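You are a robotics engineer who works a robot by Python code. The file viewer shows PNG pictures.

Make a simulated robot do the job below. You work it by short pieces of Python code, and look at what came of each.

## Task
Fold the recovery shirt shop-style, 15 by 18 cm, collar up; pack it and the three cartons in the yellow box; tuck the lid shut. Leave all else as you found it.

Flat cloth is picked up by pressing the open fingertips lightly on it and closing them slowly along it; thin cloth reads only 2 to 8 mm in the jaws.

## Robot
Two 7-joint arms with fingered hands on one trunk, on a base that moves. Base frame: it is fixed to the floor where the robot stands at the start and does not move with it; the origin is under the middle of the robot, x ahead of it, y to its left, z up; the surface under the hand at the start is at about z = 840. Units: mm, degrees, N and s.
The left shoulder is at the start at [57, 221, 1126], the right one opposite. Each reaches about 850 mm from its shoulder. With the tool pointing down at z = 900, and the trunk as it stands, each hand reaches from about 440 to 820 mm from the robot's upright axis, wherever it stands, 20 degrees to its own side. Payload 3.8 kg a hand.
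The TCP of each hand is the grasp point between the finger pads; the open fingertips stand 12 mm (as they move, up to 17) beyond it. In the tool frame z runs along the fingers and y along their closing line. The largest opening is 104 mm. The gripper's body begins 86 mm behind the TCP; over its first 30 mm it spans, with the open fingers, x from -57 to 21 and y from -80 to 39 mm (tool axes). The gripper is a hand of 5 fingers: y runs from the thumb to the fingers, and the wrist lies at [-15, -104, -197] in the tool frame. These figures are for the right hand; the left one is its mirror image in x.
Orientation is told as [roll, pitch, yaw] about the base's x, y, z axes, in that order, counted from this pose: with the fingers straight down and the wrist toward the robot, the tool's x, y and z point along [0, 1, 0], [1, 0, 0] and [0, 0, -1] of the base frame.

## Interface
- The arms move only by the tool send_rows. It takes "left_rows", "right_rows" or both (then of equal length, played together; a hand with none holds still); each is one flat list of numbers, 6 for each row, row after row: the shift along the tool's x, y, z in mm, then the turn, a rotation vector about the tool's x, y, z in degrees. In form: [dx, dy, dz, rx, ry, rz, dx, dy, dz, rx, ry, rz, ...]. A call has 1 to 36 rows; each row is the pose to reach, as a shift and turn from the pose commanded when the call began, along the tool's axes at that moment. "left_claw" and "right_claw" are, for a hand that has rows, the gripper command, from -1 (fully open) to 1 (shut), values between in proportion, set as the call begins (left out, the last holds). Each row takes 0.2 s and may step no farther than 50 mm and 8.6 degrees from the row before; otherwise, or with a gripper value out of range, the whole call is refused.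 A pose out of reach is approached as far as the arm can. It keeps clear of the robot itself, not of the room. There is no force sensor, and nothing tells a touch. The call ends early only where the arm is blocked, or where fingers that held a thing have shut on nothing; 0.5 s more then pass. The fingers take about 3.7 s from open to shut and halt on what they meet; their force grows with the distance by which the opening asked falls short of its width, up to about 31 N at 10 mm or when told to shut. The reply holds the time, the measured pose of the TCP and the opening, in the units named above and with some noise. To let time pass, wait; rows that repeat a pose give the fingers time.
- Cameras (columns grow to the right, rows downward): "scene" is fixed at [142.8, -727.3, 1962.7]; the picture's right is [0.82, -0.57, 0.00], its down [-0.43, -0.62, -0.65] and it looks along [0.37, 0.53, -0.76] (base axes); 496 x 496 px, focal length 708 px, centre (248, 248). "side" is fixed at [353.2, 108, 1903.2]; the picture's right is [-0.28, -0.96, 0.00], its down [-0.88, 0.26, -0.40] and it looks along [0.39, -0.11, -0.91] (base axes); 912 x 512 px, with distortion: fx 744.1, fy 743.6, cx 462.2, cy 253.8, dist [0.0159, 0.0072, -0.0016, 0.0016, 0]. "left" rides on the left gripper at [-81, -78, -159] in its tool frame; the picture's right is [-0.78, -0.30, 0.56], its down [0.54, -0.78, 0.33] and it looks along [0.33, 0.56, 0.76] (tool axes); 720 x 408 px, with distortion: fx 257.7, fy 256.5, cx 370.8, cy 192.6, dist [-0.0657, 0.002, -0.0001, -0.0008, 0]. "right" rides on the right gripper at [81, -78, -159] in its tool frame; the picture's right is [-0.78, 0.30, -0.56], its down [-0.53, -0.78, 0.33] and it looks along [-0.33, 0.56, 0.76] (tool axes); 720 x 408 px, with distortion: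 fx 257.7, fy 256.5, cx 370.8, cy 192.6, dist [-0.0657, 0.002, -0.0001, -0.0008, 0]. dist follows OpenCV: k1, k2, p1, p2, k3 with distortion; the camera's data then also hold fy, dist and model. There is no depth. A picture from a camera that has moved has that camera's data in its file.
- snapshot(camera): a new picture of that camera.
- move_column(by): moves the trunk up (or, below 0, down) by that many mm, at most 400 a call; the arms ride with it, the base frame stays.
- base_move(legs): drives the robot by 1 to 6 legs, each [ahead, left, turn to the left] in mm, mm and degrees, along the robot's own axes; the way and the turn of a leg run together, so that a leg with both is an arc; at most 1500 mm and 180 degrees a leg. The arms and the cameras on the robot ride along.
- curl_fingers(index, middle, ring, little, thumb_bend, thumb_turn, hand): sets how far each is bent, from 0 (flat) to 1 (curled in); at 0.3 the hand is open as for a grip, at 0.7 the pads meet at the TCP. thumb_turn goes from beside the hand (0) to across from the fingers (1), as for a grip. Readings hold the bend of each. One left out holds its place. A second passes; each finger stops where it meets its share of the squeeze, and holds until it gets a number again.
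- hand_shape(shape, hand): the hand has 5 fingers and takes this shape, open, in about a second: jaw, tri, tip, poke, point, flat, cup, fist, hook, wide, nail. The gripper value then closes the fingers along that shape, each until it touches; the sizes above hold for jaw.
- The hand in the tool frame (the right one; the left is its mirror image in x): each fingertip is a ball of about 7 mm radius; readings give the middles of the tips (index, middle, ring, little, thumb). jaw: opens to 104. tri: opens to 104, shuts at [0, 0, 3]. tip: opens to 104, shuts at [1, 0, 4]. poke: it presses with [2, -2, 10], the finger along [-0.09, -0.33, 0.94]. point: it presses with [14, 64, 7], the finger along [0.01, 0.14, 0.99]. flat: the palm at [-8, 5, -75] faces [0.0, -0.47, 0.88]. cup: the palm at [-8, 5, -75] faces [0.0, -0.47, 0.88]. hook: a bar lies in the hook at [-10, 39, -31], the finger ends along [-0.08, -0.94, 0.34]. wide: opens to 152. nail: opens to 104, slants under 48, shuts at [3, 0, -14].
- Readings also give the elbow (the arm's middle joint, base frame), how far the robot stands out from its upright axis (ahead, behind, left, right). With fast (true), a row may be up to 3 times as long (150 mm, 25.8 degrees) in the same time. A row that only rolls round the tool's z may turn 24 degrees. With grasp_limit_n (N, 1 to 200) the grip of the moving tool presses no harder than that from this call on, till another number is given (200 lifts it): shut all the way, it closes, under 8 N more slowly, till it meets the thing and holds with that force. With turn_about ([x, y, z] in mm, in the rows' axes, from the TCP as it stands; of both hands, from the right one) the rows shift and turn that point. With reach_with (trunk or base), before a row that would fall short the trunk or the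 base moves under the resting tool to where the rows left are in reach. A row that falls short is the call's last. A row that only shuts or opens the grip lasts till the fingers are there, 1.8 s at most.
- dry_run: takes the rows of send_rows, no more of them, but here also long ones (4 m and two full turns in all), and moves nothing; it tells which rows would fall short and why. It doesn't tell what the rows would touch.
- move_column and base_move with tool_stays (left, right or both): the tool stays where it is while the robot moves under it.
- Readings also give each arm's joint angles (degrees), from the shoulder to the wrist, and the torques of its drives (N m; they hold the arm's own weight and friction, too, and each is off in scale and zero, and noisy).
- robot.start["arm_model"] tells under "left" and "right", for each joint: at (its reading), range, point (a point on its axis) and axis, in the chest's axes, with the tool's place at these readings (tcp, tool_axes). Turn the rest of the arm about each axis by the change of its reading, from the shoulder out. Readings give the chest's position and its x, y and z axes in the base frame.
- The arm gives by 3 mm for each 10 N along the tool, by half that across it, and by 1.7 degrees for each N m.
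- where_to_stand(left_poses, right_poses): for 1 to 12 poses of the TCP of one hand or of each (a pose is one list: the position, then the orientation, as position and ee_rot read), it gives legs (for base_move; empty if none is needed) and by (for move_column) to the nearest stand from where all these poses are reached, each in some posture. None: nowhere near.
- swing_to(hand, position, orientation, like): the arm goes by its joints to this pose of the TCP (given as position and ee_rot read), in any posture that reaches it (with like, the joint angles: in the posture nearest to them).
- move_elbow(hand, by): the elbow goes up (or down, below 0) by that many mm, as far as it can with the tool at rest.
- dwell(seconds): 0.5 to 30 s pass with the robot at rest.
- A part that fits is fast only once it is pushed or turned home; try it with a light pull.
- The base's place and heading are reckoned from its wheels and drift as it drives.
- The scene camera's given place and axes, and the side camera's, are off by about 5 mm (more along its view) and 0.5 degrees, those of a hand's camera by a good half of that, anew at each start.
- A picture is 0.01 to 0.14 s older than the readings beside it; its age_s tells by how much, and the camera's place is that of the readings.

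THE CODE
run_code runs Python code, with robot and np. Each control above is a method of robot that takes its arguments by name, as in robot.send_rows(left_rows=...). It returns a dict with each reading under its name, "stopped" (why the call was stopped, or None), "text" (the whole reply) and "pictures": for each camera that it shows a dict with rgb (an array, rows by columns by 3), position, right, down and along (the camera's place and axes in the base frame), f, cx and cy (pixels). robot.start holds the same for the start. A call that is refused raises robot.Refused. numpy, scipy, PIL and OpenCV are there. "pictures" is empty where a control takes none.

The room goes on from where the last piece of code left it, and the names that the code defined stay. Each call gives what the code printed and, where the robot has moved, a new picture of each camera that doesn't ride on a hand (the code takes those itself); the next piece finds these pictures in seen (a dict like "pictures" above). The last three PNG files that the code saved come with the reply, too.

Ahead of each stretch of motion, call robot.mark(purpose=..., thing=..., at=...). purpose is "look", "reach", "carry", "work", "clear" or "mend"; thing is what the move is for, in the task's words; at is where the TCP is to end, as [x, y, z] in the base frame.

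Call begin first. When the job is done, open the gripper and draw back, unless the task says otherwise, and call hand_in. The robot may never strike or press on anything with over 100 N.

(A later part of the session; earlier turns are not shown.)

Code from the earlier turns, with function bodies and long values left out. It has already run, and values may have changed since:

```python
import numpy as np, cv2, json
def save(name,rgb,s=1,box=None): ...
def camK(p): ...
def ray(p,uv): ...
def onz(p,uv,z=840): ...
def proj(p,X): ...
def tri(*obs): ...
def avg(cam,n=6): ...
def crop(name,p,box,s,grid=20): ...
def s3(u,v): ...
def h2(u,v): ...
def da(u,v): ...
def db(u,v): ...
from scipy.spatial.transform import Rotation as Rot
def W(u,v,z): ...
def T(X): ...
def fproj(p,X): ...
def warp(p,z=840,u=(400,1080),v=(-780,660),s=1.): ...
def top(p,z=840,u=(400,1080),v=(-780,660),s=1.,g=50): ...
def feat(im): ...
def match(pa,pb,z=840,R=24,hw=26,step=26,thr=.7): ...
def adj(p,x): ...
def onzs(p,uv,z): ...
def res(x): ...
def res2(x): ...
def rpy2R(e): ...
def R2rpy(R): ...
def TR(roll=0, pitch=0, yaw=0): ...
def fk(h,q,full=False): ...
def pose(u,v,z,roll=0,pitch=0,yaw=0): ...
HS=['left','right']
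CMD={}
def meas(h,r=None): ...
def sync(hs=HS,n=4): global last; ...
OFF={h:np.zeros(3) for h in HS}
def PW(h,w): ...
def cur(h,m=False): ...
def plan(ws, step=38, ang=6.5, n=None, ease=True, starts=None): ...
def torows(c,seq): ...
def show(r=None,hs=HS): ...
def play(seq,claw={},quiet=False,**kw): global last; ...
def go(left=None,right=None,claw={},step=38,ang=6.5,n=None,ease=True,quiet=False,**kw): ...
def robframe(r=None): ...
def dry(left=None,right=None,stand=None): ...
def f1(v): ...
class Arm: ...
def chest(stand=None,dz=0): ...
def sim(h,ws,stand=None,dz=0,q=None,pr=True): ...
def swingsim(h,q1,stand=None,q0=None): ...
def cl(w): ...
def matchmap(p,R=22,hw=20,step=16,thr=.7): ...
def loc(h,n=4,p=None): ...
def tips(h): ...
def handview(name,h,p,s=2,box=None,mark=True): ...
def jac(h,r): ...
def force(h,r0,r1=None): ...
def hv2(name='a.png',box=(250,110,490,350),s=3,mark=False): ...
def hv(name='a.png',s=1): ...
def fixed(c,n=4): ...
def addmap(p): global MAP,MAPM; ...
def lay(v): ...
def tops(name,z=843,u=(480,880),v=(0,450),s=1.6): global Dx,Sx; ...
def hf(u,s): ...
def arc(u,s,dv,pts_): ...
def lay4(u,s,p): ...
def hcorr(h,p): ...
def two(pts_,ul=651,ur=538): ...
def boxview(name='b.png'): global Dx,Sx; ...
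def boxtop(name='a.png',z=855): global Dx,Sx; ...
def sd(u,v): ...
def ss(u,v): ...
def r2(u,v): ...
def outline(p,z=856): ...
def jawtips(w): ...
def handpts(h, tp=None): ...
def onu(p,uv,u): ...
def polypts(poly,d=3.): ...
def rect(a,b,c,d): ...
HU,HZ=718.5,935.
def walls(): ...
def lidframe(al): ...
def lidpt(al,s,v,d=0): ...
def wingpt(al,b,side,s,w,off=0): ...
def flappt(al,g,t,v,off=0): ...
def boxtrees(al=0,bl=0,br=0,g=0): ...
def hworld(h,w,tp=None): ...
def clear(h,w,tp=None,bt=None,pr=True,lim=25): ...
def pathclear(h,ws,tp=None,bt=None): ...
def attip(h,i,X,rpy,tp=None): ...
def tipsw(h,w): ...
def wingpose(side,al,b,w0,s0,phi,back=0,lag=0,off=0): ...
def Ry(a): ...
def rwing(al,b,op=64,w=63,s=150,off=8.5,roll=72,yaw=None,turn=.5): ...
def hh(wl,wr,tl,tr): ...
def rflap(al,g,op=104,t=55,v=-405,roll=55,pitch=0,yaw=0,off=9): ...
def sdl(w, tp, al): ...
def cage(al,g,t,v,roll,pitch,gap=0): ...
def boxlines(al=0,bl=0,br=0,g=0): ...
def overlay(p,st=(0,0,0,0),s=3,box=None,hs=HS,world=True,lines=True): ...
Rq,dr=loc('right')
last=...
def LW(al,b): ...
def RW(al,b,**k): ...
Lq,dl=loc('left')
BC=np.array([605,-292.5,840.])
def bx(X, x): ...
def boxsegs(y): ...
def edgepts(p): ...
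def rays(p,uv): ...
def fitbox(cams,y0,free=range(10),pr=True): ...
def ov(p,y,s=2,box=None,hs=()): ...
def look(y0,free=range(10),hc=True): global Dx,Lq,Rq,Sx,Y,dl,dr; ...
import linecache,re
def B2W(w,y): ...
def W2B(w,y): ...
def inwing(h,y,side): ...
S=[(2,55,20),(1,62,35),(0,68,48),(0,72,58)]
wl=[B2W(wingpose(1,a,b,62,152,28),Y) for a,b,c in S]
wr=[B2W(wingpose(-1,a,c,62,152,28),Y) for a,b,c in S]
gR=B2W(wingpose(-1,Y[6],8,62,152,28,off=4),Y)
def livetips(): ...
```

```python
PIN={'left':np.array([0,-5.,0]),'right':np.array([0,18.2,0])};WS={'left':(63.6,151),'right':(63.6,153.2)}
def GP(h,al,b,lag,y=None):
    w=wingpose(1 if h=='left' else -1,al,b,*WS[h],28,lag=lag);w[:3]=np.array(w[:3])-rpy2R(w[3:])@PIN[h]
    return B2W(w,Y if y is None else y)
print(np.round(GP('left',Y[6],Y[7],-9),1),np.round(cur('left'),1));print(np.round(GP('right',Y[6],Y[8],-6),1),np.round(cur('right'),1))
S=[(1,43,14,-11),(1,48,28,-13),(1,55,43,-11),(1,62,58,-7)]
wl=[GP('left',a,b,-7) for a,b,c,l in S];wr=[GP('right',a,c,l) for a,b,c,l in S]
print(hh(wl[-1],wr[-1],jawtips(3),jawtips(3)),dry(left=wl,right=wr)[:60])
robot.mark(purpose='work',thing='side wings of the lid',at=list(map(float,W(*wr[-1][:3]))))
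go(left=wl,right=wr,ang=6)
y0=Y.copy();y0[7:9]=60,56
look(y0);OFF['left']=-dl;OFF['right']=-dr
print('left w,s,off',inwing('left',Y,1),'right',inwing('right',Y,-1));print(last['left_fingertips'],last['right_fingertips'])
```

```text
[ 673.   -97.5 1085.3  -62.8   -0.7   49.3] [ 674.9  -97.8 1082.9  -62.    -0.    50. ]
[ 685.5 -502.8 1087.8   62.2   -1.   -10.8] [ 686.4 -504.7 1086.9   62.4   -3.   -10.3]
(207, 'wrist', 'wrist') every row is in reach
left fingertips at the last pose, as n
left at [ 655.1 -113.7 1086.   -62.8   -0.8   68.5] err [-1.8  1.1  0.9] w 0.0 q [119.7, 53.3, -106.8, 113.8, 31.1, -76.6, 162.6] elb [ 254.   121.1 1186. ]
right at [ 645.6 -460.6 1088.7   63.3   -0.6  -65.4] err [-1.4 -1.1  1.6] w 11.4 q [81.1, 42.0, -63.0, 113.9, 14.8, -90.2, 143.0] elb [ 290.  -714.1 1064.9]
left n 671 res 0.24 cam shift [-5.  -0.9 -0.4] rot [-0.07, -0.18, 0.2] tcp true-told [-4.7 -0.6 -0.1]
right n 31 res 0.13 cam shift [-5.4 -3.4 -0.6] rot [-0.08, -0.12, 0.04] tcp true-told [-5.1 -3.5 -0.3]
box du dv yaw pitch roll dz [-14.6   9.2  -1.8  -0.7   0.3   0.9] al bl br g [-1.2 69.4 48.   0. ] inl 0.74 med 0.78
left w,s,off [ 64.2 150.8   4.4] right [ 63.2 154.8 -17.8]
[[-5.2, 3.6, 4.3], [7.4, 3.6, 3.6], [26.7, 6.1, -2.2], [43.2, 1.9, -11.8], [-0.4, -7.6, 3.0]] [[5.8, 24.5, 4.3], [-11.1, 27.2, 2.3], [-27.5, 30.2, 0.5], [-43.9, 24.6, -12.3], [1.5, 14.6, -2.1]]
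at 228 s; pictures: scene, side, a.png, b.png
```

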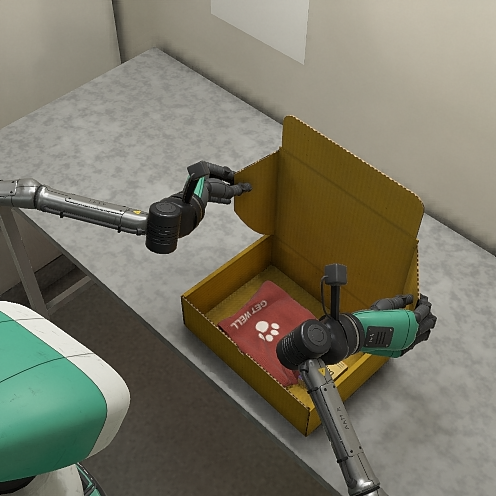

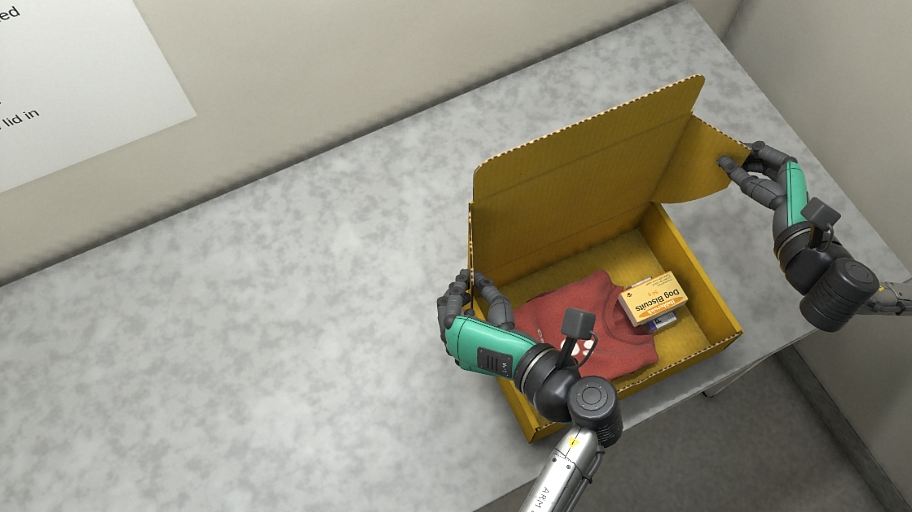

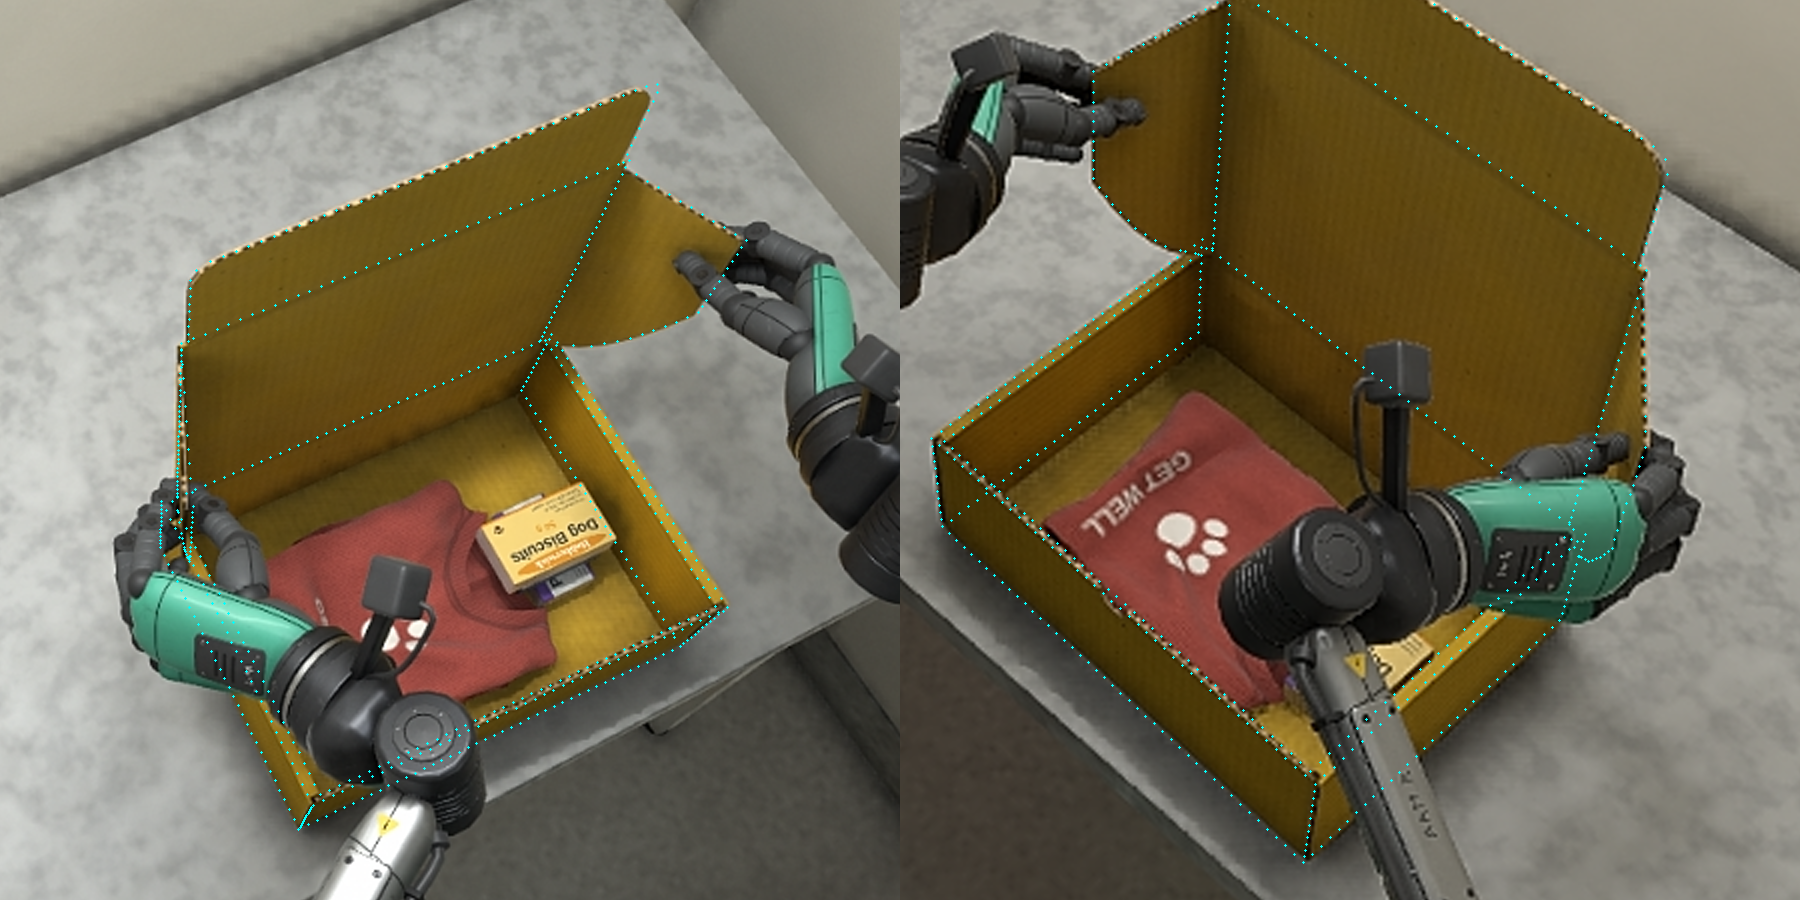

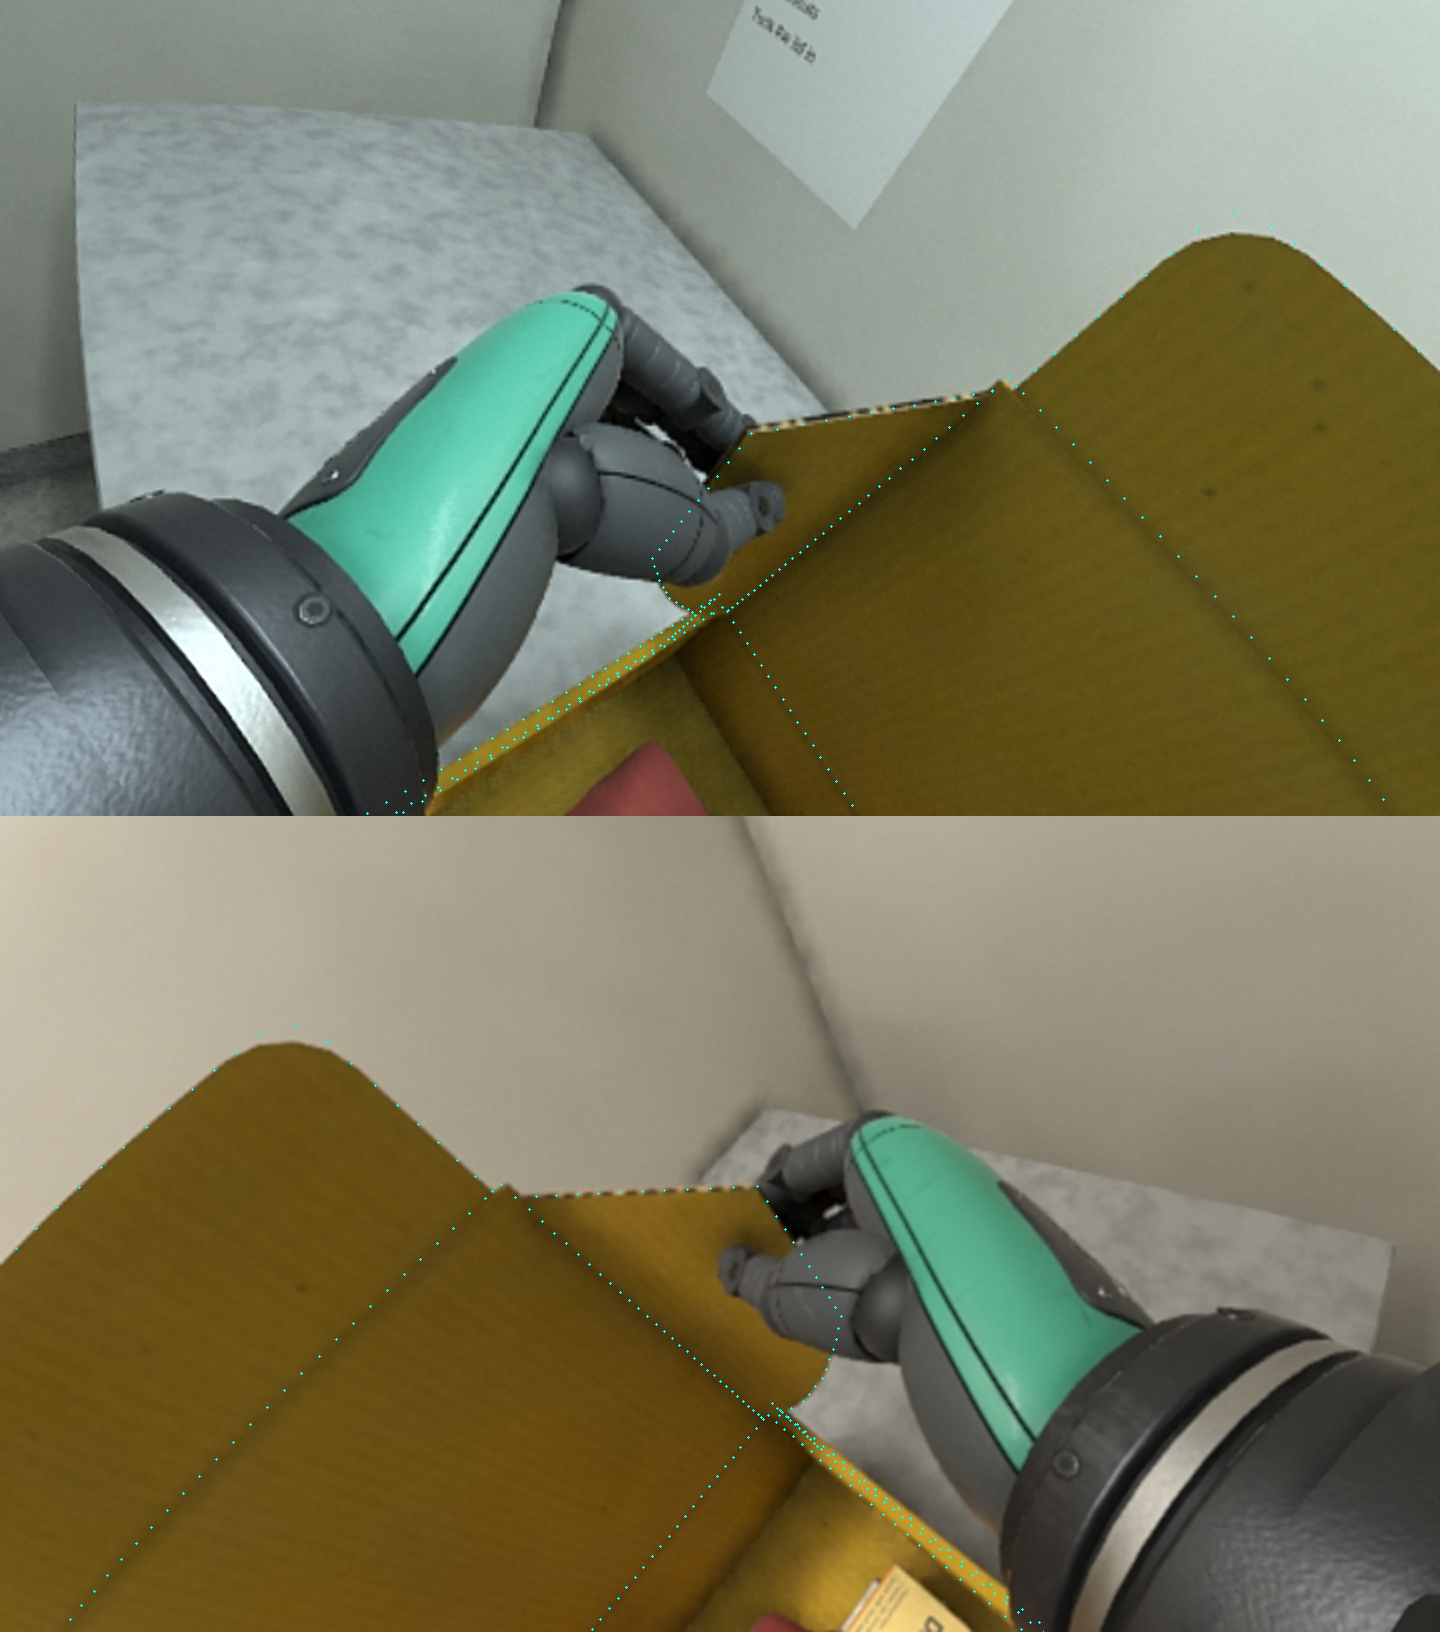

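```python
WS={'left':(64.2,149.5),'right':(63.2,153)};PIN={'left':np.array([0,-4.4,0]),'right':np.array([0,18.5,0])}
print(np.round(GP('left',Y[6],Y[7],0),1),np.round(cur('left'),1));print(np.round(GP('right',Y[6],Y[8],-15),1),np.round(cur('right'),1))
S=[(0,76,5,62,-9),(0,85,11,78,1),(2,94,18,94,11),(14,94,18,94,11),(26,94,18,94,11),(38,93,17,93,10)]
wl=[GP('left',a,b,l) for a,b,l,c,m in S];wr=[GP('right',a,c,m) for a,b,l,c,m in S]
for (a,b,l,c,m),x,z in zip(S,wl,wr):
    bt=boxtrees(a,b,c,0);print(hh(x,z,None,None));clear('left',W2B(x,Y),None,bt,lim=40);clear('right',W2B(z,Y),None,bt,lim=40)
sim('left',wl);sim('right',wr)
print(dry(left=wl,right=wr))
```

```text
[ 653.9 -111.9 1085.7  -60.8    0.4   67.6] [ 655.7 -113.1 1086.1  -62.9   -0.4   68.6]
[ 646.5 -457.4 1089.2   60.9    0.6  -64.8] [ 644.4 -459.4 1089.4   62.9   -0.4  -65.4]
(158, 'wrist', 'wrist')
[ 658 -126 1084  -62    0   71] {'wingL': (-5.3, 'thumb')}
[ 657 -451 1088   62    0  -71] {'wingR': (-4.9, 'thumb')}
(99, 'wrist', 'wrist')
[ 656 -136 1084  -62    0   74] {'wingL': (-5.2, 'thumb')}
[ 653 -434 1088   62    0  -77] {'wingR': (-4.9, 'thumb')}
(44, 'wrist', 'wrist')
[ 650 -146 1082  -64    0   76] {'wingL': (-5.0, 'thumb')}
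[ 648 -416 1086   64    0  -83] {'wingR': (-5.3, 'thumb')}
(44, 'wrist', 'wrist')
[ 621 -146 1065  -76   -3   76] {'wingL': (-5.0, 'thumb')}
[ 618 -416 1068   76   -2  -83] {'wingR': (-5.3, 'thumb')}
(44, 'wrist', 'wrist')
[ 596 -146 1042  -87   -6   77] {'wingL': (-5.0, 'thumb')}
[ 593 -416 1044   88   -3  -84] {'wingR': (-5.3, 'thumb')}
(46, 'wrist', 'wrist')
[ 577 -145 1014  -99   -9   79] {'walls': (8.8, 'palm'), 'wingL': (-5.0, 'thumb')}
[ 573 -417 1015  100   -4  -84] {'walls': (10.4, 'palm'), 'wingR': (-5.2, 'thumb')}
[ 648 -119 1084  -62    0   69] e0 m23(j6) [ 60  36 -37 114   4 -92 125] elb [270  63 987] wr [ 446 -151 1164]
[ 646 -129 1084  -62    0   72] e0 m24(j6) [ 47   9 -18 114 -21 -91 102] elb [265 -60 913] wr [ 446 -172 1164]
[ 640 -138 1082  -64    0   74] e0 m24(j2) [ 43   1 -17 114 -30 -88 100] elb [252 -97 900] wr [ 440 -189 1155]
[ 611 -138 1065  -76   -3   75] e0 m21(j4) [ 29   4 -18 123 -38 -74 110] elb [191 -85 861] wr [ 400 -188 1093]
[ 586 -137 1042  -87   -6   76] e0 m18(j4) [ 15   3 -18 126 -52 -55 124] elb [121 -91 838] wr [ 374 -187 1025]
[ 567 -135 1014  -99   -9   77] e0 m20(j7) [  4   1 -16 122 -78 -40 152] elb [ 68 -99 833] wr [ 362 -185  953]
[ 637 -443 1088   62    0  -73] e0 m19(j6) [ 51   3 -27 110 -27 -96 108] elb [ 276 -543  923] wr [ 438 -394 1168]
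[ 634 -426 1088   62    0  -79] e0 m16(j2) [ 49  -7 -27 106 -41 -96 107] elb [ 269 -491  921] wr [ 441 -356 1168]
[ 629 -408 1086   64    0  -85] e0 m13(j2) [ 50 -10 -30 102 -49 -99 113] elb [ 268 -473  926] wr [ 442 -317 1158]
[ 600 -407 1068   76   -2  -85] e0 m16(j2) [ 37  -7 -35 110 -59 -89 123] elb [ 221 -488  883] wr [ 401 -316 1098]
[ 574 -407 1044   88   -3  -85] e0 m20(j2) [ 26  -3 -39 113 -71 -79 138] elb [ 171 -504  855] wr [ 374 -315 1031]
[ 554 -407 1015  100   -4  -86] e0 m14(j7) [ 20   2 -41 110 -85 -75 158] elb [ 139 -529  842] wr [ 362 -316  959]
every row is in reach
left fingertips at the last pose, as now bent (base frame): [[589.0, -26.0, 1021.0], [591.0, -24.0, 1010.0], [588.0, -19.0, 989.0], [581.0, -20.0, 971.0], [588.0, -37.0, 1014.0]]
right fingertips at the last pose, as now bent (base frame): [[631.0, -318.0, 1025.0], [634.0, -322.0, 1008.0], [635.0, -326.0, 991.0], [625.0, -324.0, 974.0], [624.0, -310.0, 1018.0]]
at 228 s; pictures: scene, side
```

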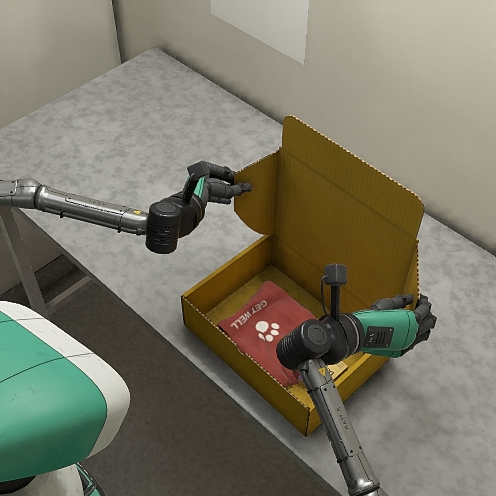

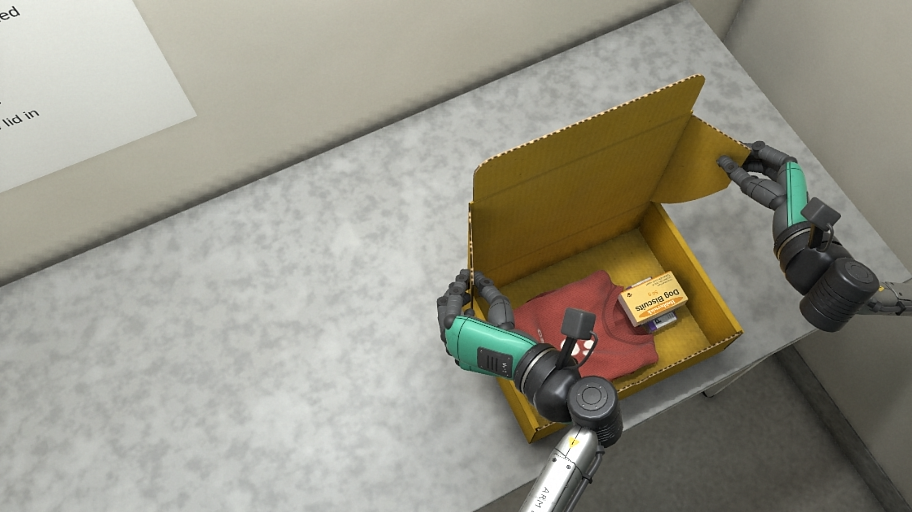

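```python
S=[(0,76,6,62,-8),(0,85,14,78,3),(2,94,22,94,15)]
wl=[GP('left',a,b,l) for a,b,l,c,m in S];wr=[GP('right',a,c,m) for a,b,l,c,m in S]
print(hh(wl[-1],wr[-1],None,None))
go(left=wl,right=wr,step=14,ang=5)
y0=Y.copy();y0[6:9]=2,94,94
look(y0)
if dl is not None: OFF['left']=-dl
if dr is not None: OFF['right']=-dr
print('left w,s,off',inwing('left',Y,1),'right',inwing('right',Y,-1));print(last['left_fingertips'],last['right_fingertips'])
```

```text
(72, 'wrist', 'wrist')
left at [ 638.7 -136.2 1084.9  -64.1   -0.9   70.7] err [-1.8  2.4  2.7] w 0.0 q [114.2, 50.1, -101.7, 116.0, 28.0, -84.5, 165.6] elb [ 270.3  109.  1176. ]
right at [ 626.5 -409.8 1087.4   64.3   -0.6  -81.2] err [-1.6 -1.4  1.8] w 11.2 q [85.2, 24.0, -70.2, 104.8, 5.8, -112.3, 153.1] elb [ 334.5 -631.6 1070. ]
left n 712 res 0.24 cam shift [-4.  -0.5 -0.8] rot [-0.2, -0.04, 0.31] tcp true-told [-4.1 -0.3 -0.9]
right n 45 res 0.14 cam shift [-4.3 -2.3  1. ] rot [0.09, -0.01, -0.06] tcp true-told [-4.4 -2.2  0.9]
box du dv yaw pitch roll dz [-11.3   7.5  -1.4  -0.7  -0.1   1.3] al bl br g [ 1.8 91.  97.1  2.1] inl 0.74 med 0.80
left w,s,off [ 66.8 151.3   5. ] right [ 74.4 155.9 -14.9]
[[-1.4, 5.4, 5.5], [14.4, 4.1, 4.7], [27.1, 4.6, -1.2], [43.2, 1.9, -11.8], [-0.6, -8.3, 1.7]] [[6.6, 26.1, 4.5], [-11.8, 24.7, 2.7], [-26.8, 22.9, -0.3], [-43.1, 23.7, -11.6], [2.9, 12.3, -1.1]]
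at 230 s; pictures: scene, side, a.png, b.png
```

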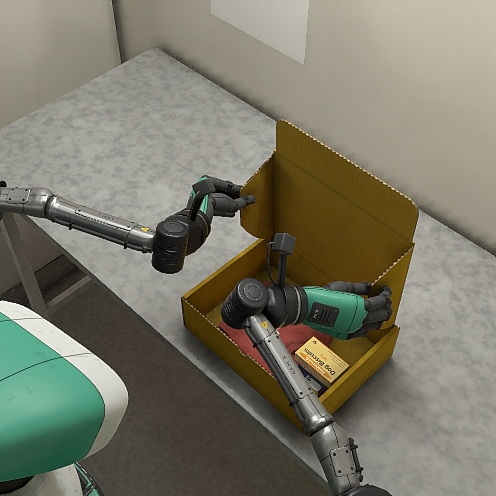

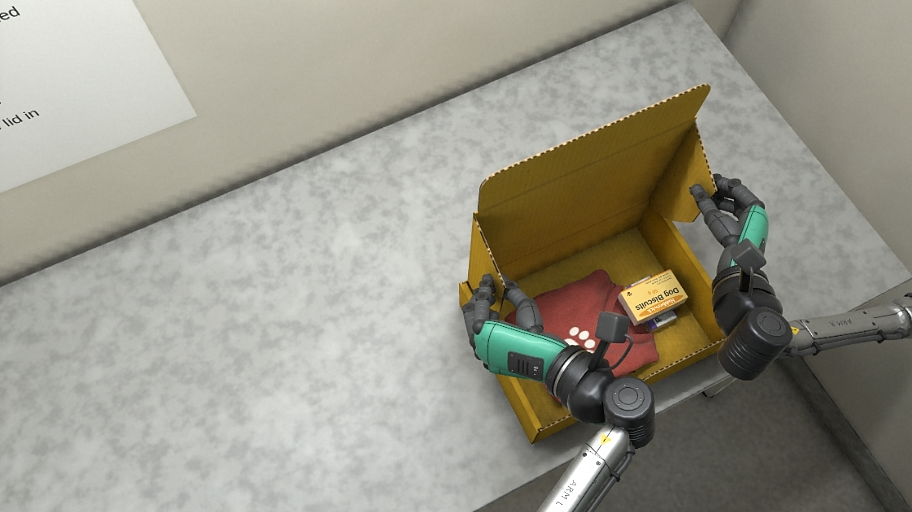

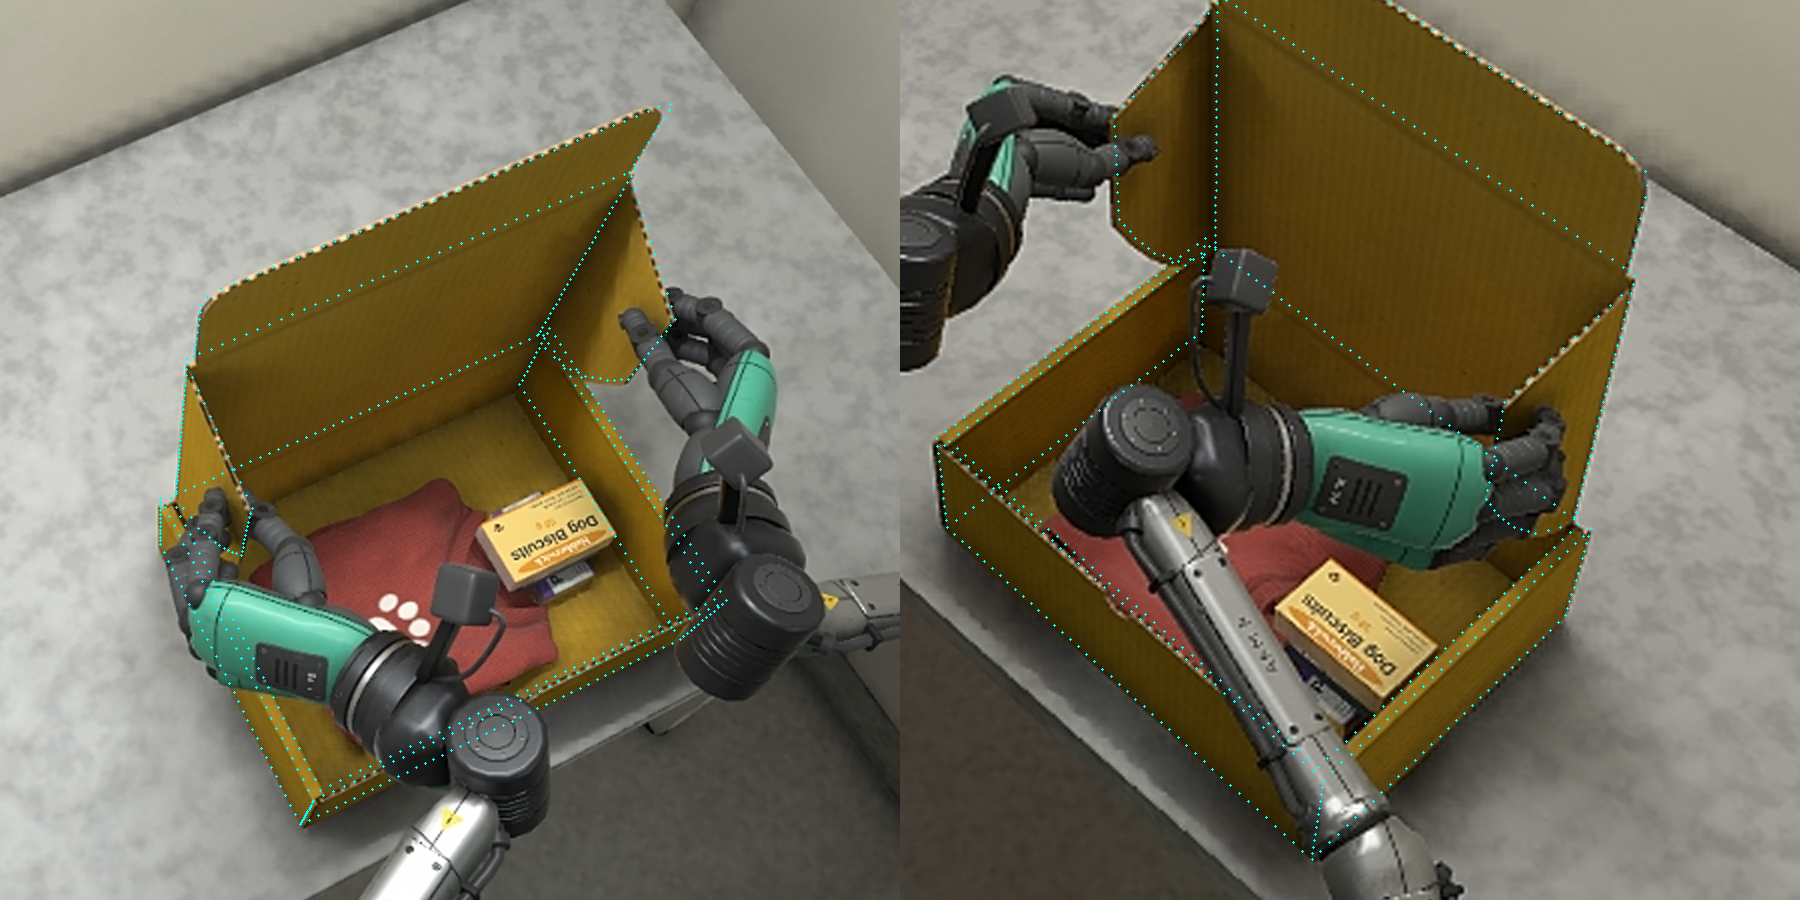

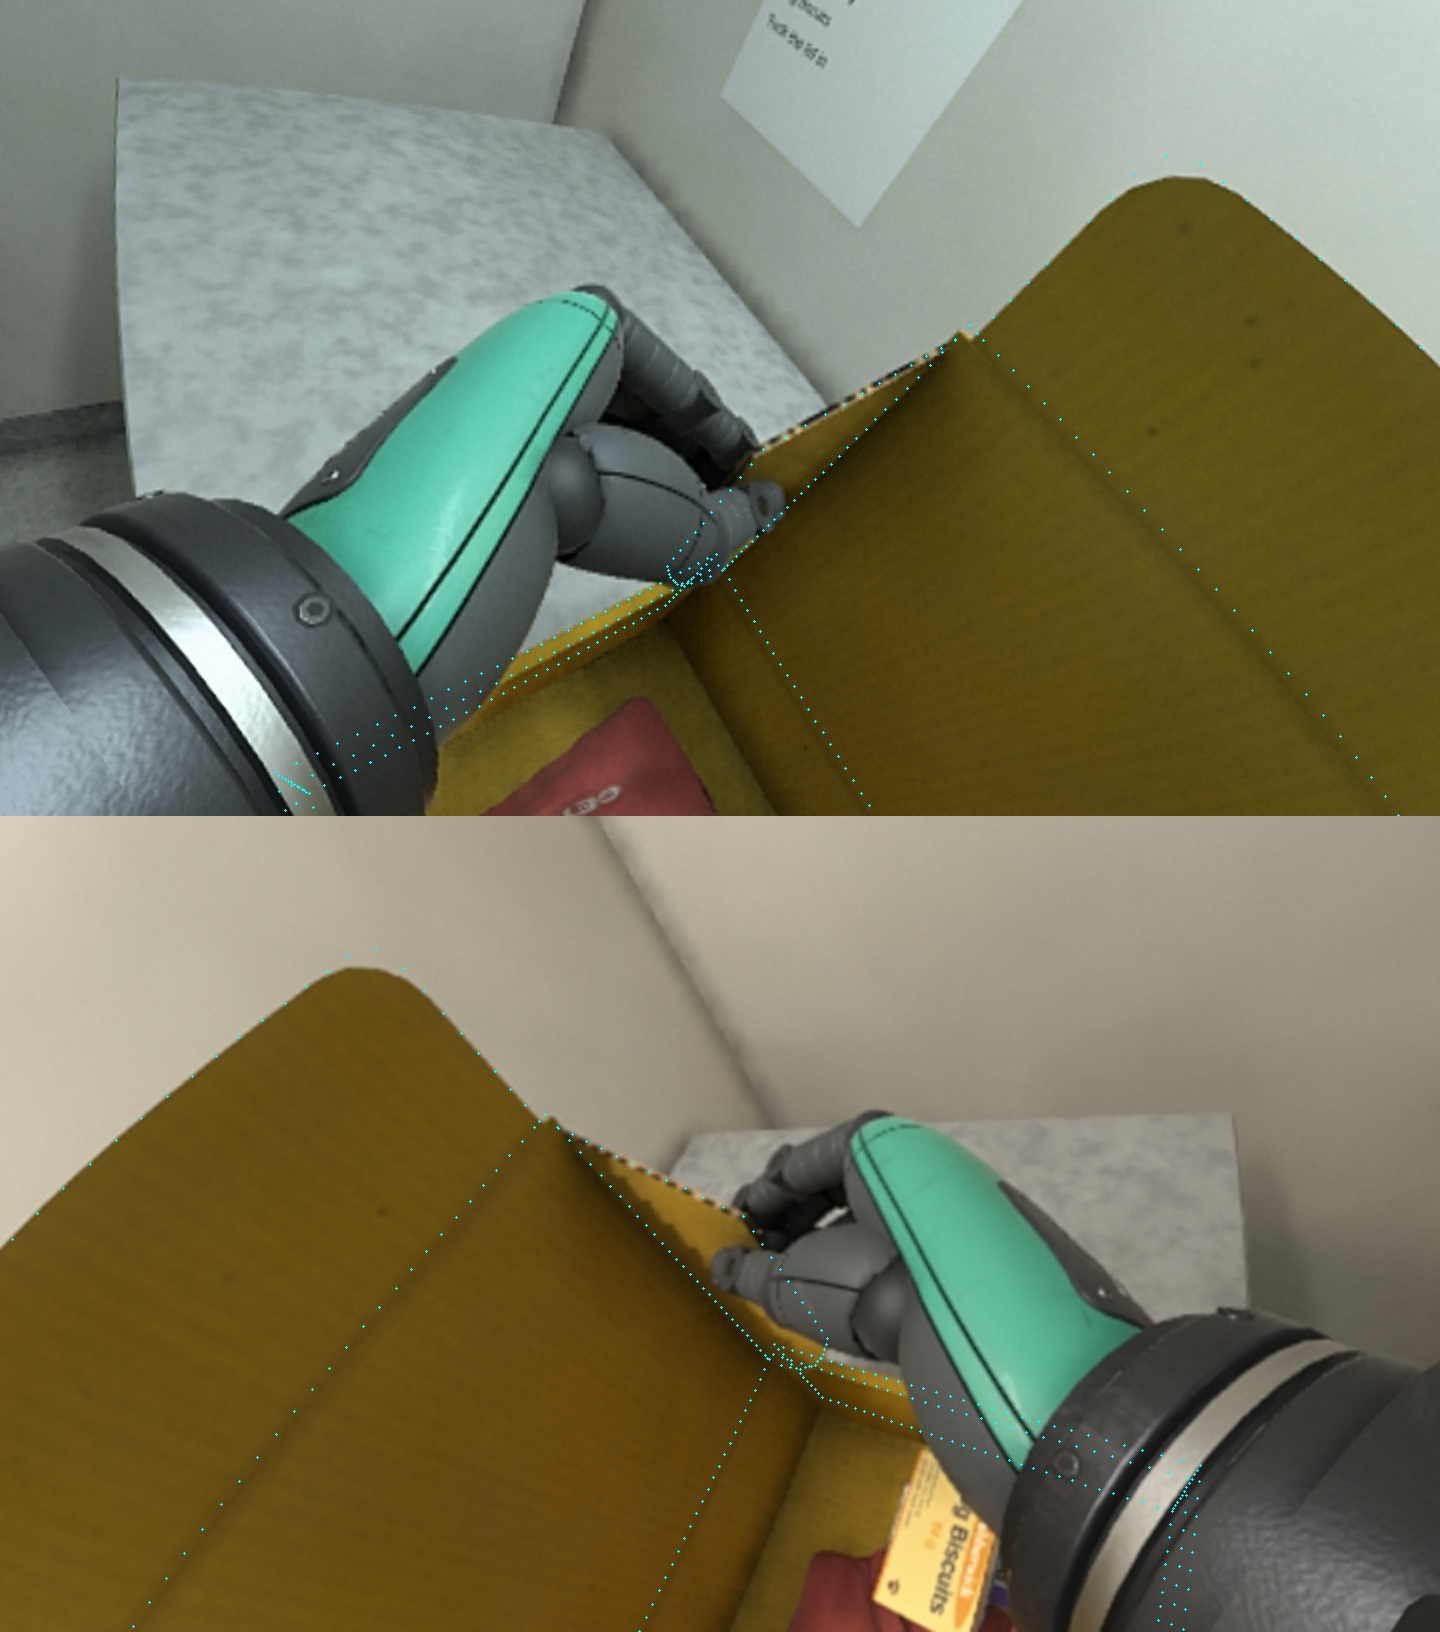

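```python
def swing(h,dal,y,dv=0,dz=0,w=None):
    w=W2B(cur(h) if w is None else w,y);c=np.array([HU,0,HZ]);R=Ry(-dal)
    X=R@(np.array(w[:3])-c)+c+[0,dv,dz];return B2W(list(X)+list(R2rpy(R@rpy2R(w[3:]))),y)
cl0=cur('left');cr0=cur('right')
wl=[swing('left',a,Y,dv,-1.5,cl0) for a,dv in [(6,-4),(13,-4),(22,-4)]];wr=[swing('right',a,Y,0,-1.5,cr0) for a in (6,13,22)]
print(dry(left=wl+[swing('left',35,Y,-4,-1.5,cl0)],right=wr+[swing('right',35,Y,0,-1.5,cr0)])[:200])
robot.mark(purpose='work',thing='lid of the yellow box',at=list(map(float,W(*wr[-1][:3]))))
go(left=wl,right=wr,step=14,ang=4.5)
y0=Y.copy();y0[6:9]=24,94,96;y0[3:6]=0
look(y0)
print('left w,s,off',inwing('left',Y,1),'right',inwing('right',Y,-1));print(last['left_fingertips'],last['right_fingertips'])
```

```text
every row is in reach
left fingertips at the last pose, as now bent (base frame): [[594.0, -29.0, 1019.0], [595.0, -28.0, 1003.0], [593.0, -24.0, 990.0], [584.0, -23.0, 972.0], [590.0, -42.0, 1014.0]]
left at [ 589.2 -138.2 1044.9  -85.3   -7.7   72.4] err [-2.1  2.7  1.8] w 0.0 q [75.3, 54.6, -82.4, 126.7, -19.2, -91.3, 172.5] elb [ 244.6  124.8 1051.2]
right at [ 575.1 -406.7 1049.1   86.2   -4.3  -82. ] err [-2.4 -0.9  3.1] w 11.0 q [69.1, 27.6, -76.6, 115.8, -28.3, -111.6, 164.0] elb [ 302.2 -648.2  995.1]
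left n 223 res 0.24 cam shift [-3.2  1.6  2.2] rot [-1.01, -0.26, 0.04] tcp true-told [-2.9  0.3  2.2]
right n 41 res 0.12 cam shift [-4.5 -0.3 -0.5] rot [-0.12, 0.04, -0.14] tcp true-told [-4.7 -0.9 -0.5]
box du dv yaw pitch roll dz [-11.5   7.   -1.6  -0.7   0.1   1.2] al bl br g [24.2 93.  99.   1.3] inl 0.85 med 0.55
left w,s,off [ 66.  150.3   4. ] right [ 73.4 156.8 -13.5]
[[-1.2, 5.0, 4.0], [13.6, 3.3, 4.2], [28.7, 0.2, -0.3], [43.2, 1.9, -11.8], [1.0, -8.1, 2.2]] [[6.0, 27.1, 4.1], [-11.8, 24.7, 2.7], [-27.6, 20.7, 0.3], [-43.1, 23.7, -11.6], [2.3, 11.9, -1.3]]
at 232 s; pictures: scene, side, a.png, b.png
```

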